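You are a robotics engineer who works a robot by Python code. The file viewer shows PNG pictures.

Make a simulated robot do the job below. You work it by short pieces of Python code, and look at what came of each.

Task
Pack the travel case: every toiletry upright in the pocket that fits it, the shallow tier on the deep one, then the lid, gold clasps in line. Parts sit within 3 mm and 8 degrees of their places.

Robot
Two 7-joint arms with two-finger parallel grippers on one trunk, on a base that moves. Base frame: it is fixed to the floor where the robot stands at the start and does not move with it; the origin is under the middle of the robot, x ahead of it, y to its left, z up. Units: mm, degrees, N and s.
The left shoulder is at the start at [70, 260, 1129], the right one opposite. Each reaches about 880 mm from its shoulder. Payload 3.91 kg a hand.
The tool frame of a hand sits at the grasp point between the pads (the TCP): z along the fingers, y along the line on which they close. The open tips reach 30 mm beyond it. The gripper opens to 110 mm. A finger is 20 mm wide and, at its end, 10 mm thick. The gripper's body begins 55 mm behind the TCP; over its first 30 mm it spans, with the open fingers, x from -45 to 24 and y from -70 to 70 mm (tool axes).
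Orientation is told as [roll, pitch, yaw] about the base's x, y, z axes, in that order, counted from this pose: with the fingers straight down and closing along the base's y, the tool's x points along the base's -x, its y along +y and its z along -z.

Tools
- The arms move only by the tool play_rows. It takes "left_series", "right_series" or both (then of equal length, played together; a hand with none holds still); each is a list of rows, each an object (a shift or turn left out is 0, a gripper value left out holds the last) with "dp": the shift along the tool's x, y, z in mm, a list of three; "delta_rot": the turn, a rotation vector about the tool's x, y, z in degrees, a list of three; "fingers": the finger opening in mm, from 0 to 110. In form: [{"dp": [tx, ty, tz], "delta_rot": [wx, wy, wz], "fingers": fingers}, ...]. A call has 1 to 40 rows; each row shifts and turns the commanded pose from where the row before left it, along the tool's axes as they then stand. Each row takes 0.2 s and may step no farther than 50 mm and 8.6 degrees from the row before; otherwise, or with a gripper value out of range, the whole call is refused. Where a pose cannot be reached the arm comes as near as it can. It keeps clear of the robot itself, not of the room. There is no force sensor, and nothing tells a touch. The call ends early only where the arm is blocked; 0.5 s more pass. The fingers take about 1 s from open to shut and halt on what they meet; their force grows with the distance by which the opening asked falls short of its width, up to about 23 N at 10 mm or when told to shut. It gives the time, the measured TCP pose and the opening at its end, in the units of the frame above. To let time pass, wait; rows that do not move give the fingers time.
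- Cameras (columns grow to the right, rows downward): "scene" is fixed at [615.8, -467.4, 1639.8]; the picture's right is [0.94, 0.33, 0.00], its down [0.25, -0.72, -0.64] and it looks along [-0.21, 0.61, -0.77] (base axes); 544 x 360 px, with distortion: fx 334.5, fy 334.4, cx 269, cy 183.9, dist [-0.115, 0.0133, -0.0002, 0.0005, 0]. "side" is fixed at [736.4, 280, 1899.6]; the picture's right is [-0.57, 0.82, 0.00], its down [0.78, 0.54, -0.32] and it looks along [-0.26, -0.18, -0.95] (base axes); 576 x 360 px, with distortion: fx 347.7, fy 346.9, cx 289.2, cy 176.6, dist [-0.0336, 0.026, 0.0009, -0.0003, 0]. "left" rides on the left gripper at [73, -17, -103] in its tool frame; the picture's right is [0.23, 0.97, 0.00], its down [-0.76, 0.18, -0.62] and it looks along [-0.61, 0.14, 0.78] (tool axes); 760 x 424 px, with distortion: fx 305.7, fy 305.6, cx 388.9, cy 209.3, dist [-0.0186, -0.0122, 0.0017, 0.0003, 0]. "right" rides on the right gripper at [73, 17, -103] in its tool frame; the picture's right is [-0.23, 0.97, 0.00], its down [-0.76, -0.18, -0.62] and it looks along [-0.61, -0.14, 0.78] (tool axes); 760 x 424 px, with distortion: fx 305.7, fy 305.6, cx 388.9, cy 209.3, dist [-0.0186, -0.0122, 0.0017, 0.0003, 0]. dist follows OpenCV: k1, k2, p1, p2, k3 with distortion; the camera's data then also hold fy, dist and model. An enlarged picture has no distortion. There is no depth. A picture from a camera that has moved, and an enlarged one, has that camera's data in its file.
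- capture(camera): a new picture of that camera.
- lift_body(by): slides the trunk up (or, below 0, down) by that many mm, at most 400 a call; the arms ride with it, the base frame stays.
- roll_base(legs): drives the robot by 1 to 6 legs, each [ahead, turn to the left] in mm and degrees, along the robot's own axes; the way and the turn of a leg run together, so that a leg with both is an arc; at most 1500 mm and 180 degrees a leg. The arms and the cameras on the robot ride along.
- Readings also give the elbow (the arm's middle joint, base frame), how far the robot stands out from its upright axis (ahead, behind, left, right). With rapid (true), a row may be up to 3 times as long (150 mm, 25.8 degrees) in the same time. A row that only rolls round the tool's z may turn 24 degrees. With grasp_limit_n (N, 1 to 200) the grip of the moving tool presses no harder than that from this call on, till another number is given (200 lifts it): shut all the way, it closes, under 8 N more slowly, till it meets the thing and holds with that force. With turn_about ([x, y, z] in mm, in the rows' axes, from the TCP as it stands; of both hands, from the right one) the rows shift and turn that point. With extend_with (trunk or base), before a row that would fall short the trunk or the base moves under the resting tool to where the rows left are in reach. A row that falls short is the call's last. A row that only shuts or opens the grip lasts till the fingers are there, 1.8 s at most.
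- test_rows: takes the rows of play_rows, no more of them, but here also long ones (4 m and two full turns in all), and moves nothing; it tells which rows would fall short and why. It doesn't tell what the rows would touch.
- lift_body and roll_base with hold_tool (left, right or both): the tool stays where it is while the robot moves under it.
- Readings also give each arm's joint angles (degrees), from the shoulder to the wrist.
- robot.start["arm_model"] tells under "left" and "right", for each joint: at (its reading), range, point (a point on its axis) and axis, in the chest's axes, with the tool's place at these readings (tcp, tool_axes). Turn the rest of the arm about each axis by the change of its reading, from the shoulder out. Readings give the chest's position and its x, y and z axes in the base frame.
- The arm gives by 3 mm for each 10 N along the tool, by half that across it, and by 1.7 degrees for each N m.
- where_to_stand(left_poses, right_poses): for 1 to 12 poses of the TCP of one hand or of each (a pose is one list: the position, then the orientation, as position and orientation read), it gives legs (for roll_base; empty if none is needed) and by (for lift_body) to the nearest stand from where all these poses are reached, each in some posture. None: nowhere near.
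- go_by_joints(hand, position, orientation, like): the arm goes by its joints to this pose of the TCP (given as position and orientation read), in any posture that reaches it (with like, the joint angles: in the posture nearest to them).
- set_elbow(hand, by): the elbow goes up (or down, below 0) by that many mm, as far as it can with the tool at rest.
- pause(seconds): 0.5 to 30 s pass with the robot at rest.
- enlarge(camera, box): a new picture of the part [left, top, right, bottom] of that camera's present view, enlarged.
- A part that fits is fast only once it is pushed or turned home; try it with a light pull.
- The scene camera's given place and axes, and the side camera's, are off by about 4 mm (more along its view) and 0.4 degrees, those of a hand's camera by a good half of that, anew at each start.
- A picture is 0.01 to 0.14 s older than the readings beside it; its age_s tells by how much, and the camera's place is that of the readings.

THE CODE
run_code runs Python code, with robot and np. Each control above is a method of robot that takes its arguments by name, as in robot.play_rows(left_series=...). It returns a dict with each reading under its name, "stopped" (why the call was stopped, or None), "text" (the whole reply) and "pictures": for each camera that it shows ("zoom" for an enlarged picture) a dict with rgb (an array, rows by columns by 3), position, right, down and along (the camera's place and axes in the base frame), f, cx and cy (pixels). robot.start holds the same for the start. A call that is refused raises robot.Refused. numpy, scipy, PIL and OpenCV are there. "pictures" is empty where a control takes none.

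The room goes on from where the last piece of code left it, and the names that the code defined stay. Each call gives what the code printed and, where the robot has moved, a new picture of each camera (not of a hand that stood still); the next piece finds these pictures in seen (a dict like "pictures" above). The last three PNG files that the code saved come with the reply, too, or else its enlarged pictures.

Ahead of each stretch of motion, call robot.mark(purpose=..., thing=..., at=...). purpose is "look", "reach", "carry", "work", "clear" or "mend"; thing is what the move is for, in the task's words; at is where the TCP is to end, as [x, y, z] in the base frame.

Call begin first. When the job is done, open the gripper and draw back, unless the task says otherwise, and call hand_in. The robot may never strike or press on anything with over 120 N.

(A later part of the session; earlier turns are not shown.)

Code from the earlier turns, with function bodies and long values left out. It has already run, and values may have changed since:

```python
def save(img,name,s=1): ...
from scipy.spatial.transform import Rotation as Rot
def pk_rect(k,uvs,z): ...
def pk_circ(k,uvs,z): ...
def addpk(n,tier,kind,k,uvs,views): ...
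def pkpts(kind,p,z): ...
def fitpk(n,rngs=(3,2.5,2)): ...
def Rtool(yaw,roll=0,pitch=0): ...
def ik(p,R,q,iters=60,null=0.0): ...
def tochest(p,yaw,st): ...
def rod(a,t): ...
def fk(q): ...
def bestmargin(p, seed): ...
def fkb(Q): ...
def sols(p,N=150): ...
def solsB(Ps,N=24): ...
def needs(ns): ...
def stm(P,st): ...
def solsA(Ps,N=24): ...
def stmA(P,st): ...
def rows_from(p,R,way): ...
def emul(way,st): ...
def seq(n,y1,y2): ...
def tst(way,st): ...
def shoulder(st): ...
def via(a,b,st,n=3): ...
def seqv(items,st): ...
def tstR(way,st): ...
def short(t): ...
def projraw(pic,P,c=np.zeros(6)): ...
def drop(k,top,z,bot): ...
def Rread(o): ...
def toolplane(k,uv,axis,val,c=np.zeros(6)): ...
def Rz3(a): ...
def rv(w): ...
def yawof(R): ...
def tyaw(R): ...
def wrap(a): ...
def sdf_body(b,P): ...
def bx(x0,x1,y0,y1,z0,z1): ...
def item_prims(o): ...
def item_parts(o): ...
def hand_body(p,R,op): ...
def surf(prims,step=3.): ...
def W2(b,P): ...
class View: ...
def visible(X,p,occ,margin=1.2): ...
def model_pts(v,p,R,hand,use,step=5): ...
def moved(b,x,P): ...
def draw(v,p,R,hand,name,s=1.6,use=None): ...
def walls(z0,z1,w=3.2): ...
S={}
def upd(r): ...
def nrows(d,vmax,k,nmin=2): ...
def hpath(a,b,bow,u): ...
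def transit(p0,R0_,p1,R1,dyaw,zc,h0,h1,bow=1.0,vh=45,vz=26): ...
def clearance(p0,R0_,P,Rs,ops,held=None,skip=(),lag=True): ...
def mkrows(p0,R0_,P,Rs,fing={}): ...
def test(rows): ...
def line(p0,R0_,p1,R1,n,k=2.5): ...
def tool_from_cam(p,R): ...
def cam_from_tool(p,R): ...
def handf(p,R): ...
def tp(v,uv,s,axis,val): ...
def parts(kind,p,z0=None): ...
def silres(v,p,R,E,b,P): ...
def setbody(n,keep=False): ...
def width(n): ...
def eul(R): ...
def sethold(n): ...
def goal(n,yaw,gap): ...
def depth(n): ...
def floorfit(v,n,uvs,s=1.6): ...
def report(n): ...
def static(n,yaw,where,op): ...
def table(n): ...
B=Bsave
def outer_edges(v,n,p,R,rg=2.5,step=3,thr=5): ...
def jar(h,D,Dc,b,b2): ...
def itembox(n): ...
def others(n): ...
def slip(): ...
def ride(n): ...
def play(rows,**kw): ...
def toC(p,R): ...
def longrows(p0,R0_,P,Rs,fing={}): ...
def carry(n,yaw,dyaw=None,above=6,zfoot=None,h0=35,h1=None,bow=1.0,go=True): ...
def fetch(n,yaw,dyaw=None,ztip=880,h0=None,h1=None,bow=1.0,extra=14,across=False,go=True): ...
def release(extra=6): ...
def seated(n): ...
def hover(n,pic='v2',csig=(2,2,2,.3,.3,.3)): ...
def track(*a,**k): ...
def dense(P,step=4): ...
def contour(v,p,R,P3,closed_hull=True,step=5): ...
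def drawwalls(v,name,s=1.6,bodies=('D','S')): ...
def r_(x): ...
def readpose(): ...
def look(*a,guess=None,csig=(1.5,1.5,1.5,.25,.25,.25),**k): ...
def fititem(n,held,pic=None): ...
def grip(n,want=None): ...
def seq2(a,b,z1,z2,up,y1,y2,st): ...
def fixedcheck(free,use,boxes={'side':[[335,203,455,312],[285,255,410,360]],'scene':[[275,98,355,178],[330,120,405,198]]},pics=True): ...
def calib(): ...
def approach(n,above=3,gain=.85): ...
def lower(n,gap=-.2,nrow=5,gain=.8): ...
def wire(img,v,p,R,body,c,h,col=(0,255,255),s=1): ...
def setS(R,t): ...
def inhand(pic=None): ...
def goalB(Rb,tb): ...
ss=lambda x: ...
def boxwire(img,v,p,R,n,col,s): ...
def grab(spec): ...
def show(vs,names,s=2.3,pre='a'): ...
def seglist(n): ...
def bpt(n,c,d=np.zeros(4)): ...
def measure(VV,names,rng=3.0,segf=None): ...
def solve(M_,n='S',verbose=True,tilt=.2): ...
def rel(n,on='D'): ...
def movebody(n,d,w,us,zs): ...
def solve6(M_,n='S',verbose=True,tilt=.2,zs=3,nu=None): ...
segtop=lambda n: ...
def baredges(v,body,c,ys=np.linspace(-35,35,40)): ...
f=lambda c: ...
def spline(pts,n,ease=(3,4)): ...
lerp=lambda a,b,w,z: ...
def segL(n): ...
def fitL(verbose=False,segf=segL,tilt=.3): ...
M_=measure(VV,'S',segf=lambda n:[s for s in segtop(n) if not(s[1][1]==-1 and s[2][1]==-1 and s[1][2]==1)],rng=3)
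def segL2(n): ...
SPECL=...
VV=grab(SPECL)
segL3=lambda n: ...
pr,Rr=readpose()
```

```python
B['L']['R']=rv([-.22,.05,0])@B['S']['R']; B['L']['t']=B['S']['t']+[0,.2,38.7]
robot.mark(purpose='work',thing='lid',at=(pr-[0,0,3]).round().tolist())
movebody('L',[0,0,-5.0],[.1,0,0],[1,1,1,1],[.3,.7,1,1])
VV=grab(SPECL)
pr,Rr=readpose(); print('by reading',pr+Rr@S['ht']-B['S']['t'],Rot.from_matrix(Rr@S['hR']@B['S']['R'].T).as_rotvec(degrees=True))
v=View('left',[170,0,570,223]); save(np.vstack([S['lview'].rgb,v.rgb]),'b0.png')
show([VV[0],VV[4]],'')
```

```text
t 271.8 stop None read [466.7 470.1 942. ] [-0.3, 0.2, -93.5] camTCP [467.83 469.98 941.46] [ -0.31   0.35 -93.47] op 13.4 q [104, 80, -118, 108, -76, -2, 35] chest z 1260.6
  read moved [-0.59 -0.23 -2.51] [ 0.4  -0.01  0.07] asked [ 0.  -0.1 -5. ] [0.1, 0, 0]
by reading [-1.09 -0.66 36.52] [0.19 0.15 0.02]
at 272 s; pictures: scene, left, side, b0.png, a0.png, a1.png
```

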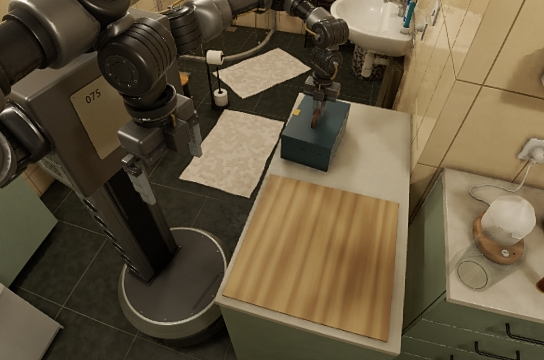

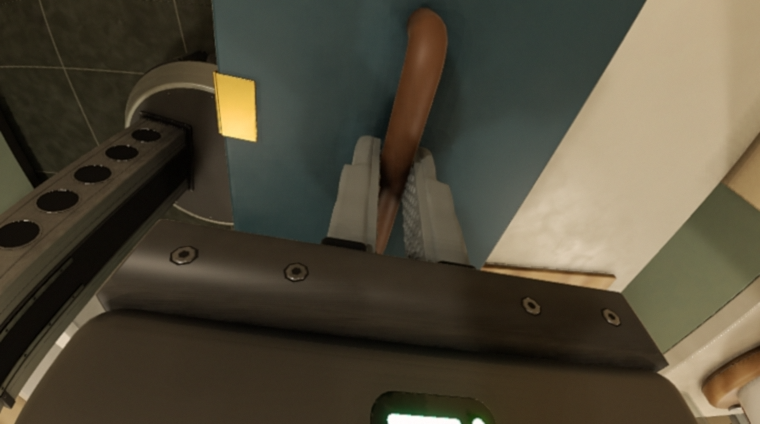

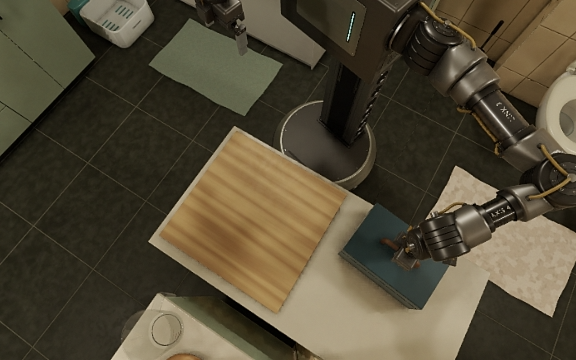

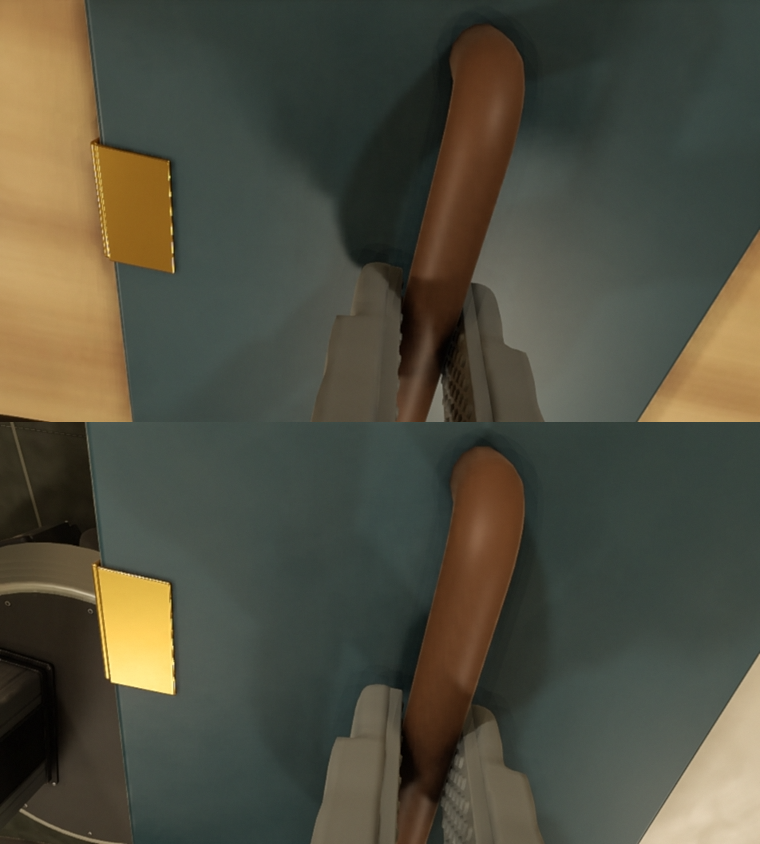

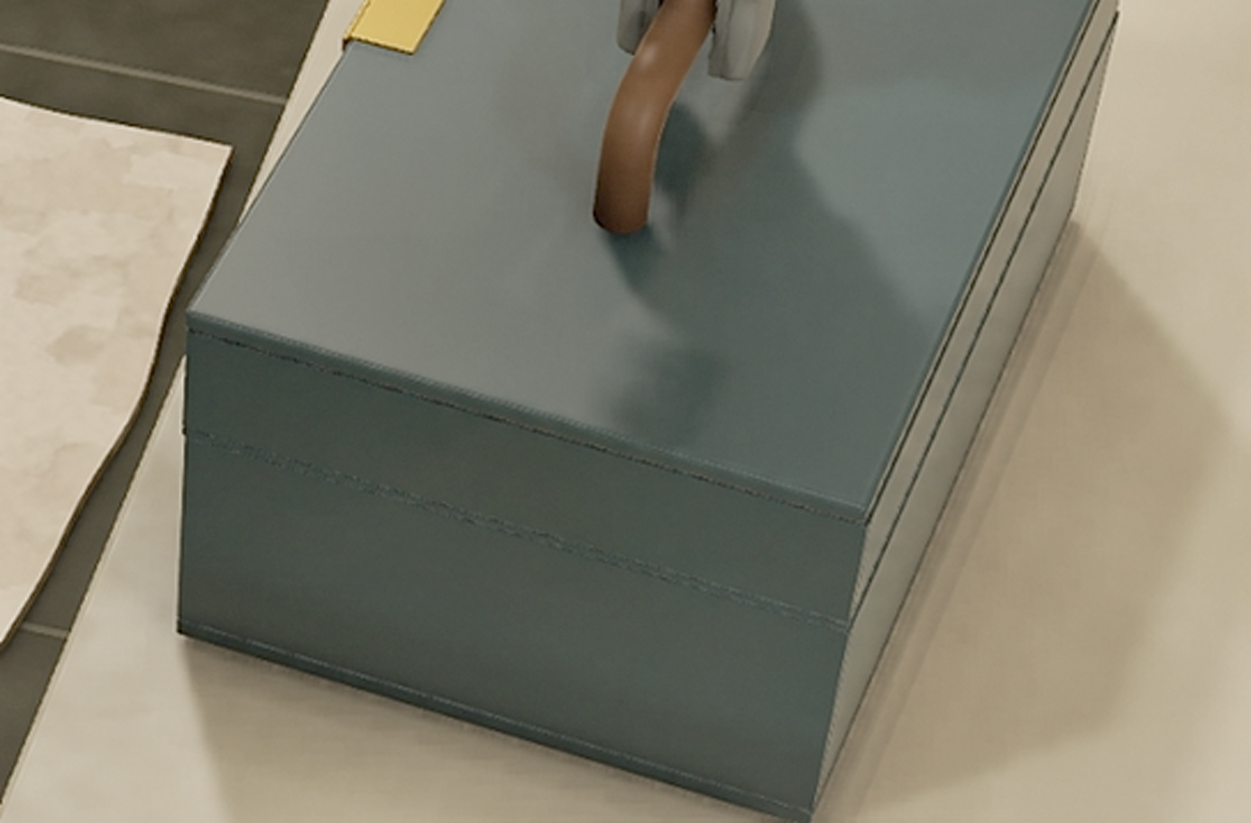

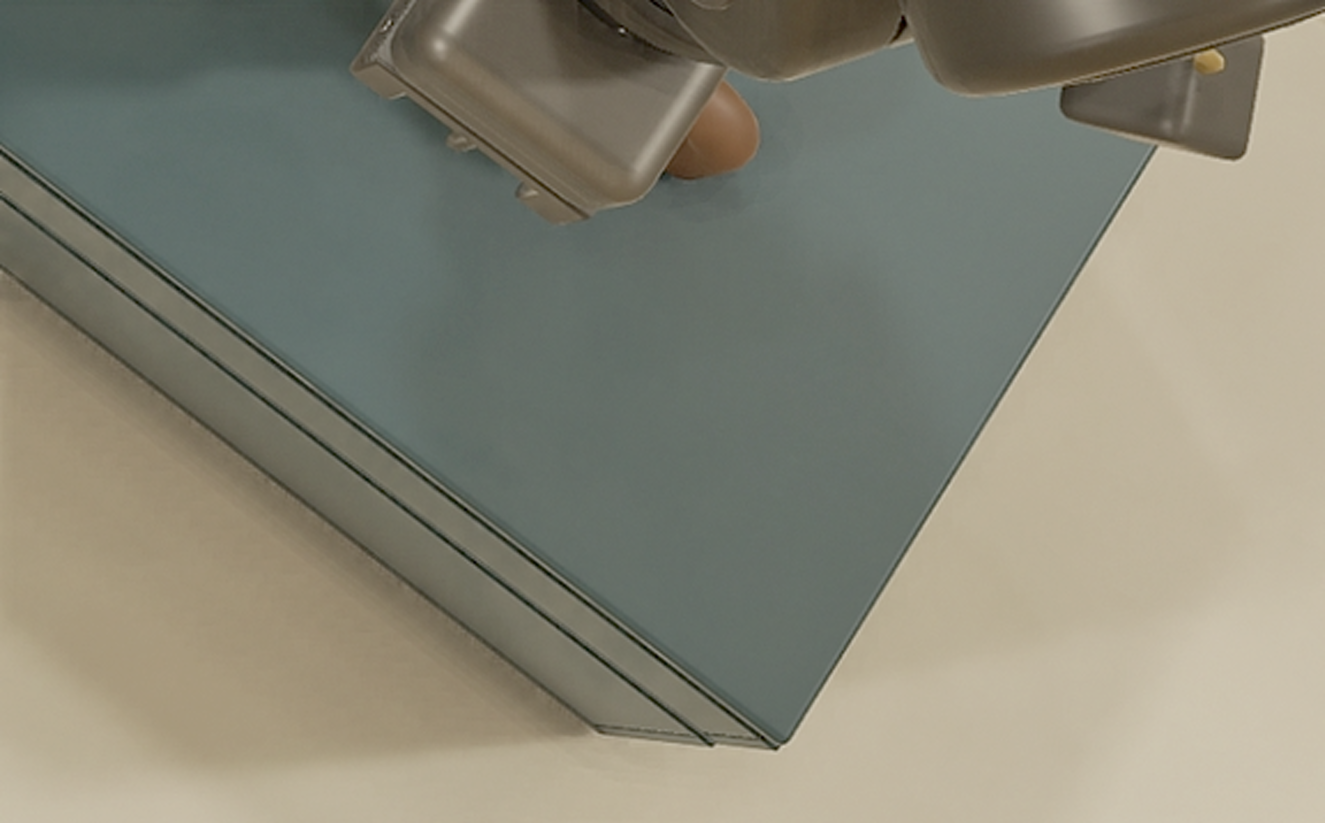

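```python
p0,R0_=pr.copy(),Rr.copy(); best=None
for tgt in ([400,380,1045],[420,360,1045],[440,330,1040],[468,330,1030]):
    tgt=np.array(tgt,float)
    P=spline([p0,p0+[0,0,35],lerp(p0,tgt,.12,1005),lerp(p0,tgt,.5,1030),tgt],9,ease=(2.5,3.5))
    rows=mkrows(p0,R0_,list(P),[R0_]*len(P),{2:70}); t=test(rows); print(tgt,t)
    if t=='ok': best=(tgt,rows,P); break
if best:
    tgt,rows,P=best; print(P.round(1))
    robot.mark(purpose='clear',thing='lid',at=tgt.tolist())
    play([{'fingers':36.0}]+rows); S['held']=None
    vs=grab([('scene',[265,80,365,180]),('side',[333,198,455,314])])
    for i,v in enumerate(vs): save((255*(v.rgb/255.)**.65).astype(np.uint8),'a%d.png'%i,2.3)
    save(robot.capture(camera='right')['pictures']['right']['rgb'],'a2.png',1.5)
```

```text
[ 400.  380. 1045.] ok
[[ 466.7  471.5  948.4]
 [ 466.7  471.5  966.8]
 [ 463.1  466.7  994.5]
 [ 451.6  450.8 1015.2]
 [ 436.4  429.9 1028. ]
 [ 420.6  408.3 1037.4]
 [ 409.1  392.5 1042.4]
 [ 402.2  383.  1044.5]
 [ 400.   380.  1045. ]]
t 274.8 stop None read [ 401.2  377.7 1044.3] [-0.3, 0.2, -93.6] camTCP [ 402.06  377.16 1045.45] [ -0.29   0.29 -93.47] op 70.5 q [141, 74, -138, 138, -82, 10, 67] chest z 1254.9
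at 275 s; pictures: scene, left, side, a0.png, a1.png, a2.png
```

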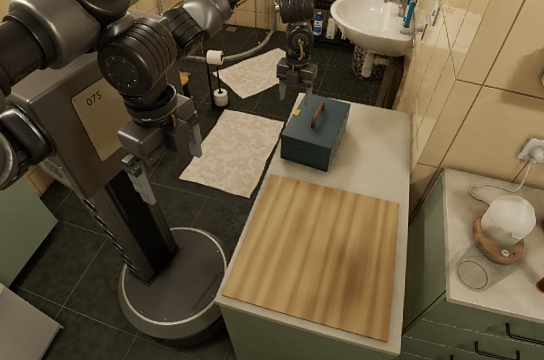

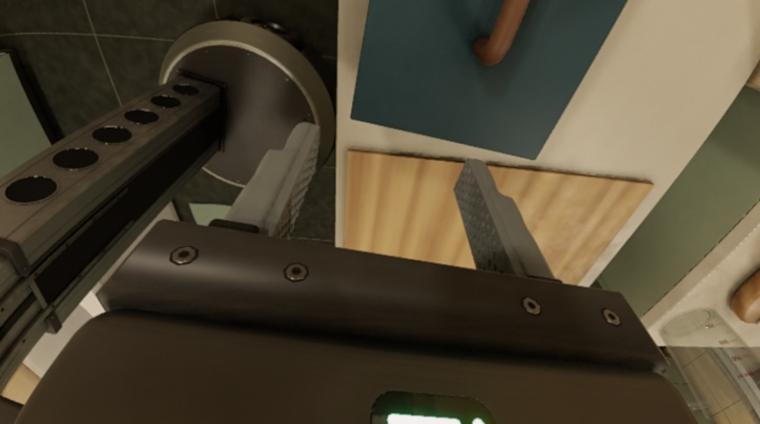

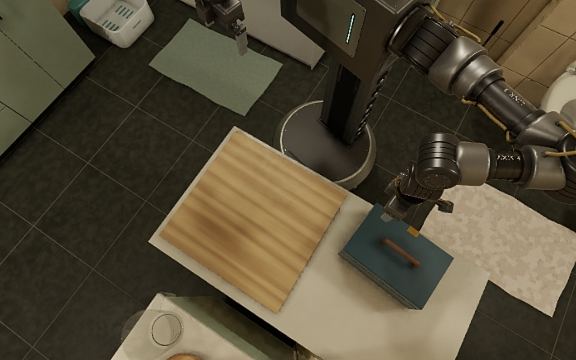

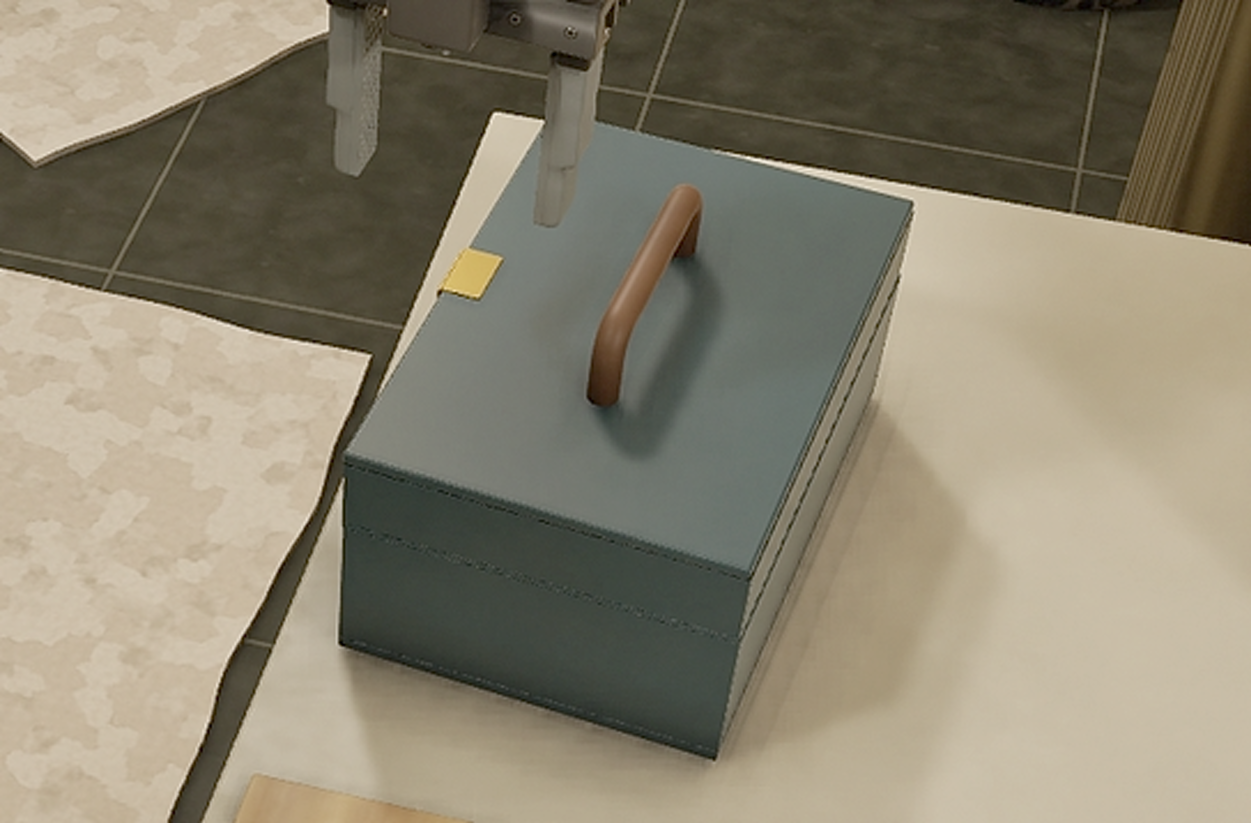

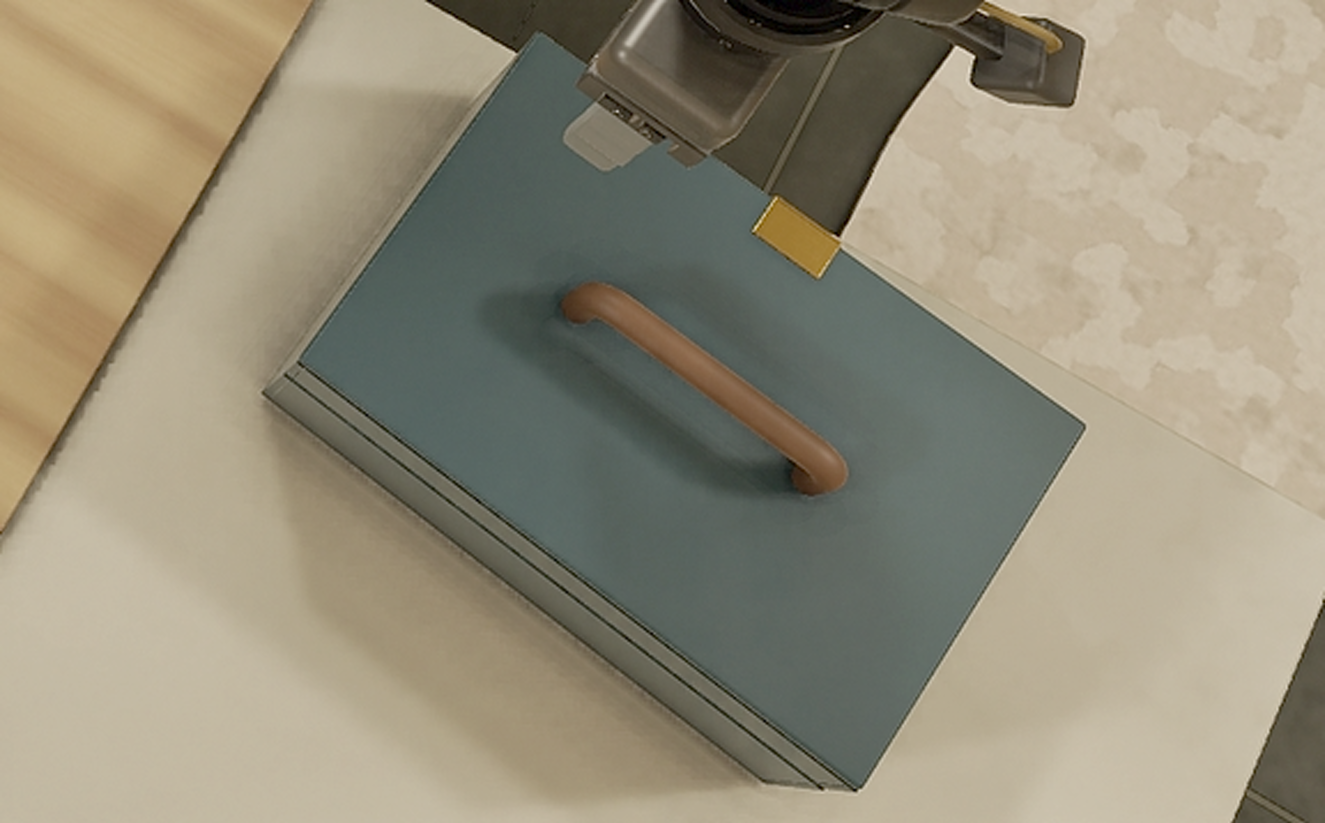

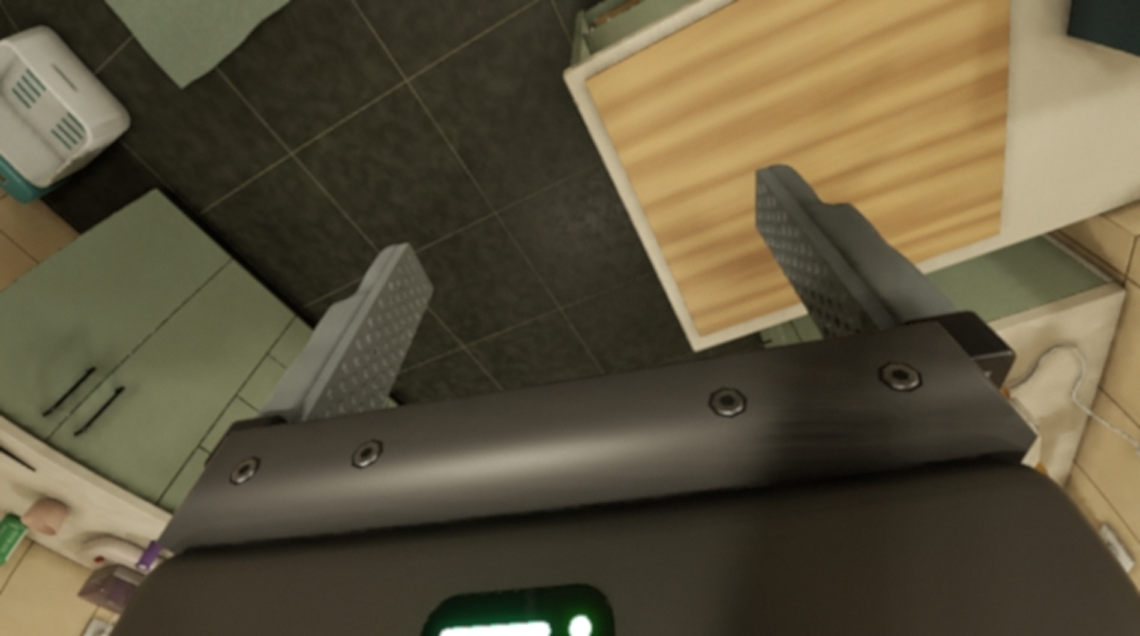

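```python
VV=grab(SPECL+[('side',[375,225,471,285])])
B['L']['R']=B['S']['R'].copy(); B['L']['t']=B['S']['t']+[-.5,0,36.4]
def segL4(n):
    L=[]
    for r0,r1 in [(-.9,-.05),(.05,.9)]: L+=[('side',(r0,-1,1),(r1,-1,1),(0,-1,0),1),('side',(r0,1,0),(r1,1,0),(0,1,0),1)]
    L+=[('side',(1,-.92,1),(1,-.3,1),(1,0,0),1),('scene',(1,-.6,1),(1,-.2,1),(1,0,0),1),('scene',(1,.15,1),(1,.5,1),(1,0,0),1),('scene',(-.92,-1,1),(-.4,-1,1),(0,-1,0),1)]
    return L
for it in range(2):
    M_=measure(VV,'L',segf=segL4,rng=3.5); Rb,tb=solve6(M_,'L',verbose=it==1,tilt=.1,zs=.3); B['L']['R'],B['L']['t']=Rb,tb
rel('L','S'); rel('L','D'); rel('S','D')
M_=measure(VV,'D',segf=lambda n:[s for s in seglist(n) if s[1][2]<.5],rng=3); solve6(M_,'D',verbose=False,tilt=.05,zs=.1)
show([VV[0],VV[4]],'DSL')
```

```text
d [ 0.13 -0.68 -0.48 -0.15  0.01 -0.04] sd [0.22 0.12 0.45 0.19 0.1  0.1 ] rms 0.21 n 8
L side (-0.9, -1, 1) (-0.05, -1, 1) off 1.30 g 55.8 res 0.06
L side (-0.9, 1, 0) (-0.05, 1, 0) off 1.10 g 39.3 res 0.12
L side (0.05, -1, 1) (0.9, -1, 1) off 1.00 g 60.2 res 0.18
L side (0.05, 1, 0) (0.9, 1, 0) off 1.20 g 37.3 res 0.12
L side (1, -0.92, 1) (1, -0.3, 1) off 0.90 g 57.4 res 0.24
L scene (1, -0.6, 1) (1, -0.2, 1) off 1.10 g 46.2 res -0.44
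L scene (1, 0.15, 1) (1, 0.5, 1) off 0.50 g 50.4 res -0.00
L scene (-0.92, -1, 1) (-0.4, -1, 1) off 0.90 g 64.3 res -0.03
d [-0.03  0.05 -0.09 -0.04 -0.    0.03] sd [0.17 0.09 0.24 0.09 0.1  0.09] rms 0.20 n 8
L minus S [-0.41 -0.63 35.84] rot [-0.19  0.01 -0.01]
L minus D [ -1.11  -0.53 103.24] rot [-0.19  0.01  0.03]
S minus D [-0.7  0.1 67.4] rot [0.   0.   0.04]
d [-0.13  0.24 -0.01  0.   -0.   -0.02] sd [0.09 0.24 0.1  0.05 0.05 0.05] rms 0.29 n 11
at 275 s; pictures: a0.png, a1.png
```

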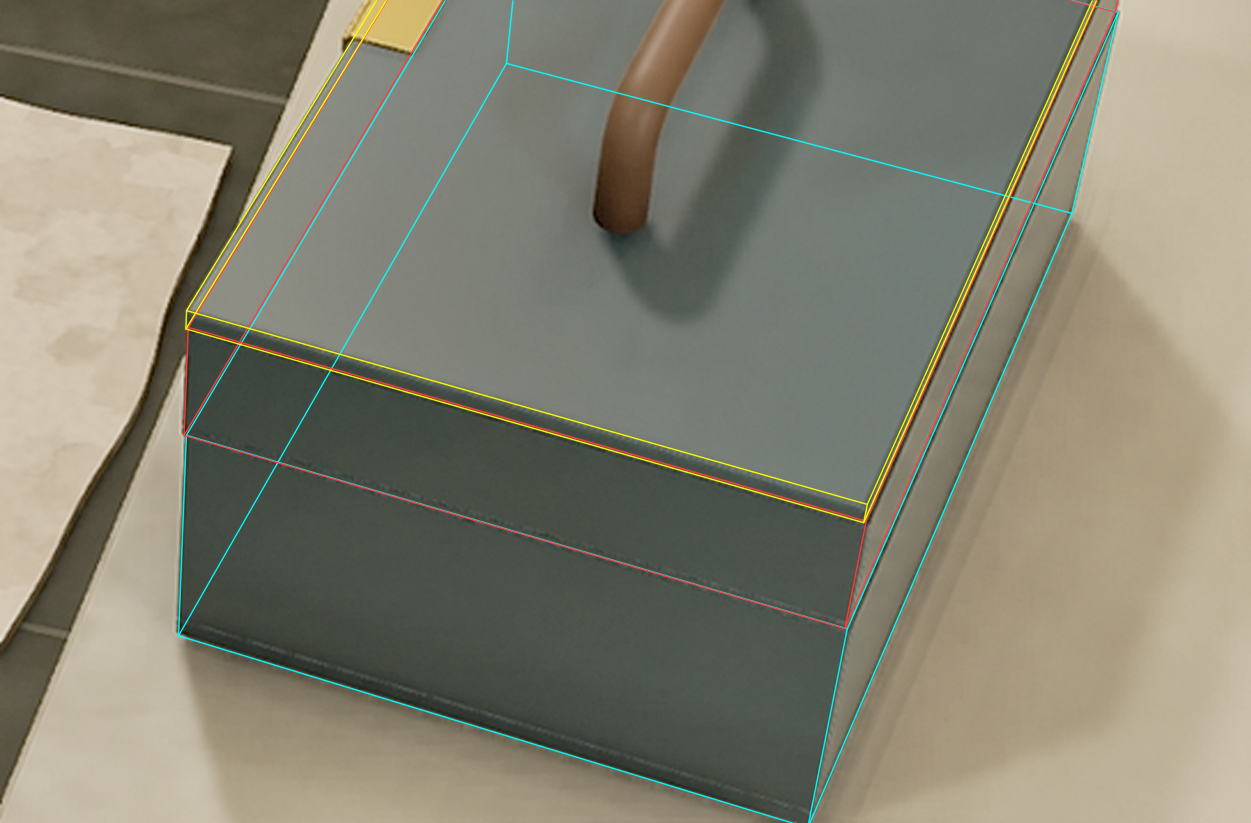

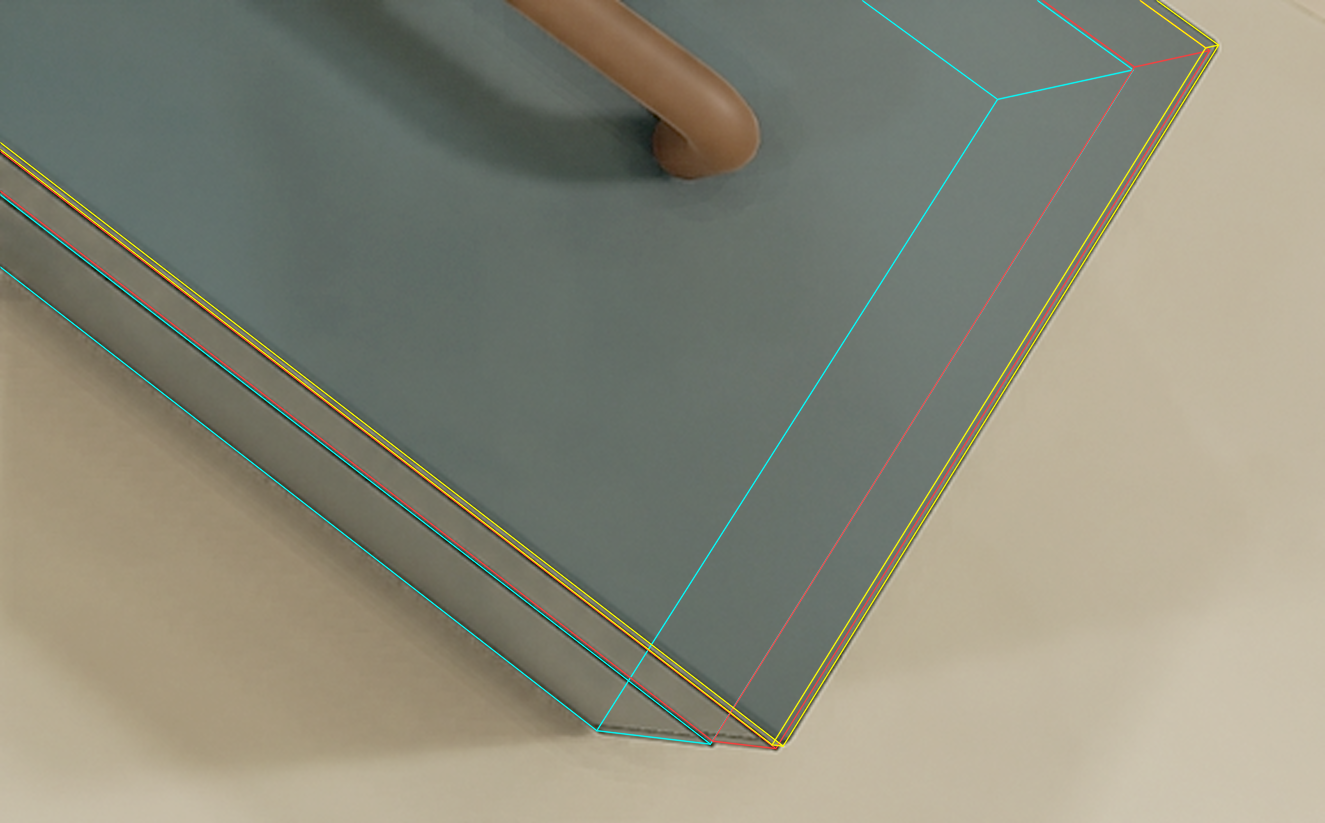

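Request:
hand_in()

```text
Handed in.
```

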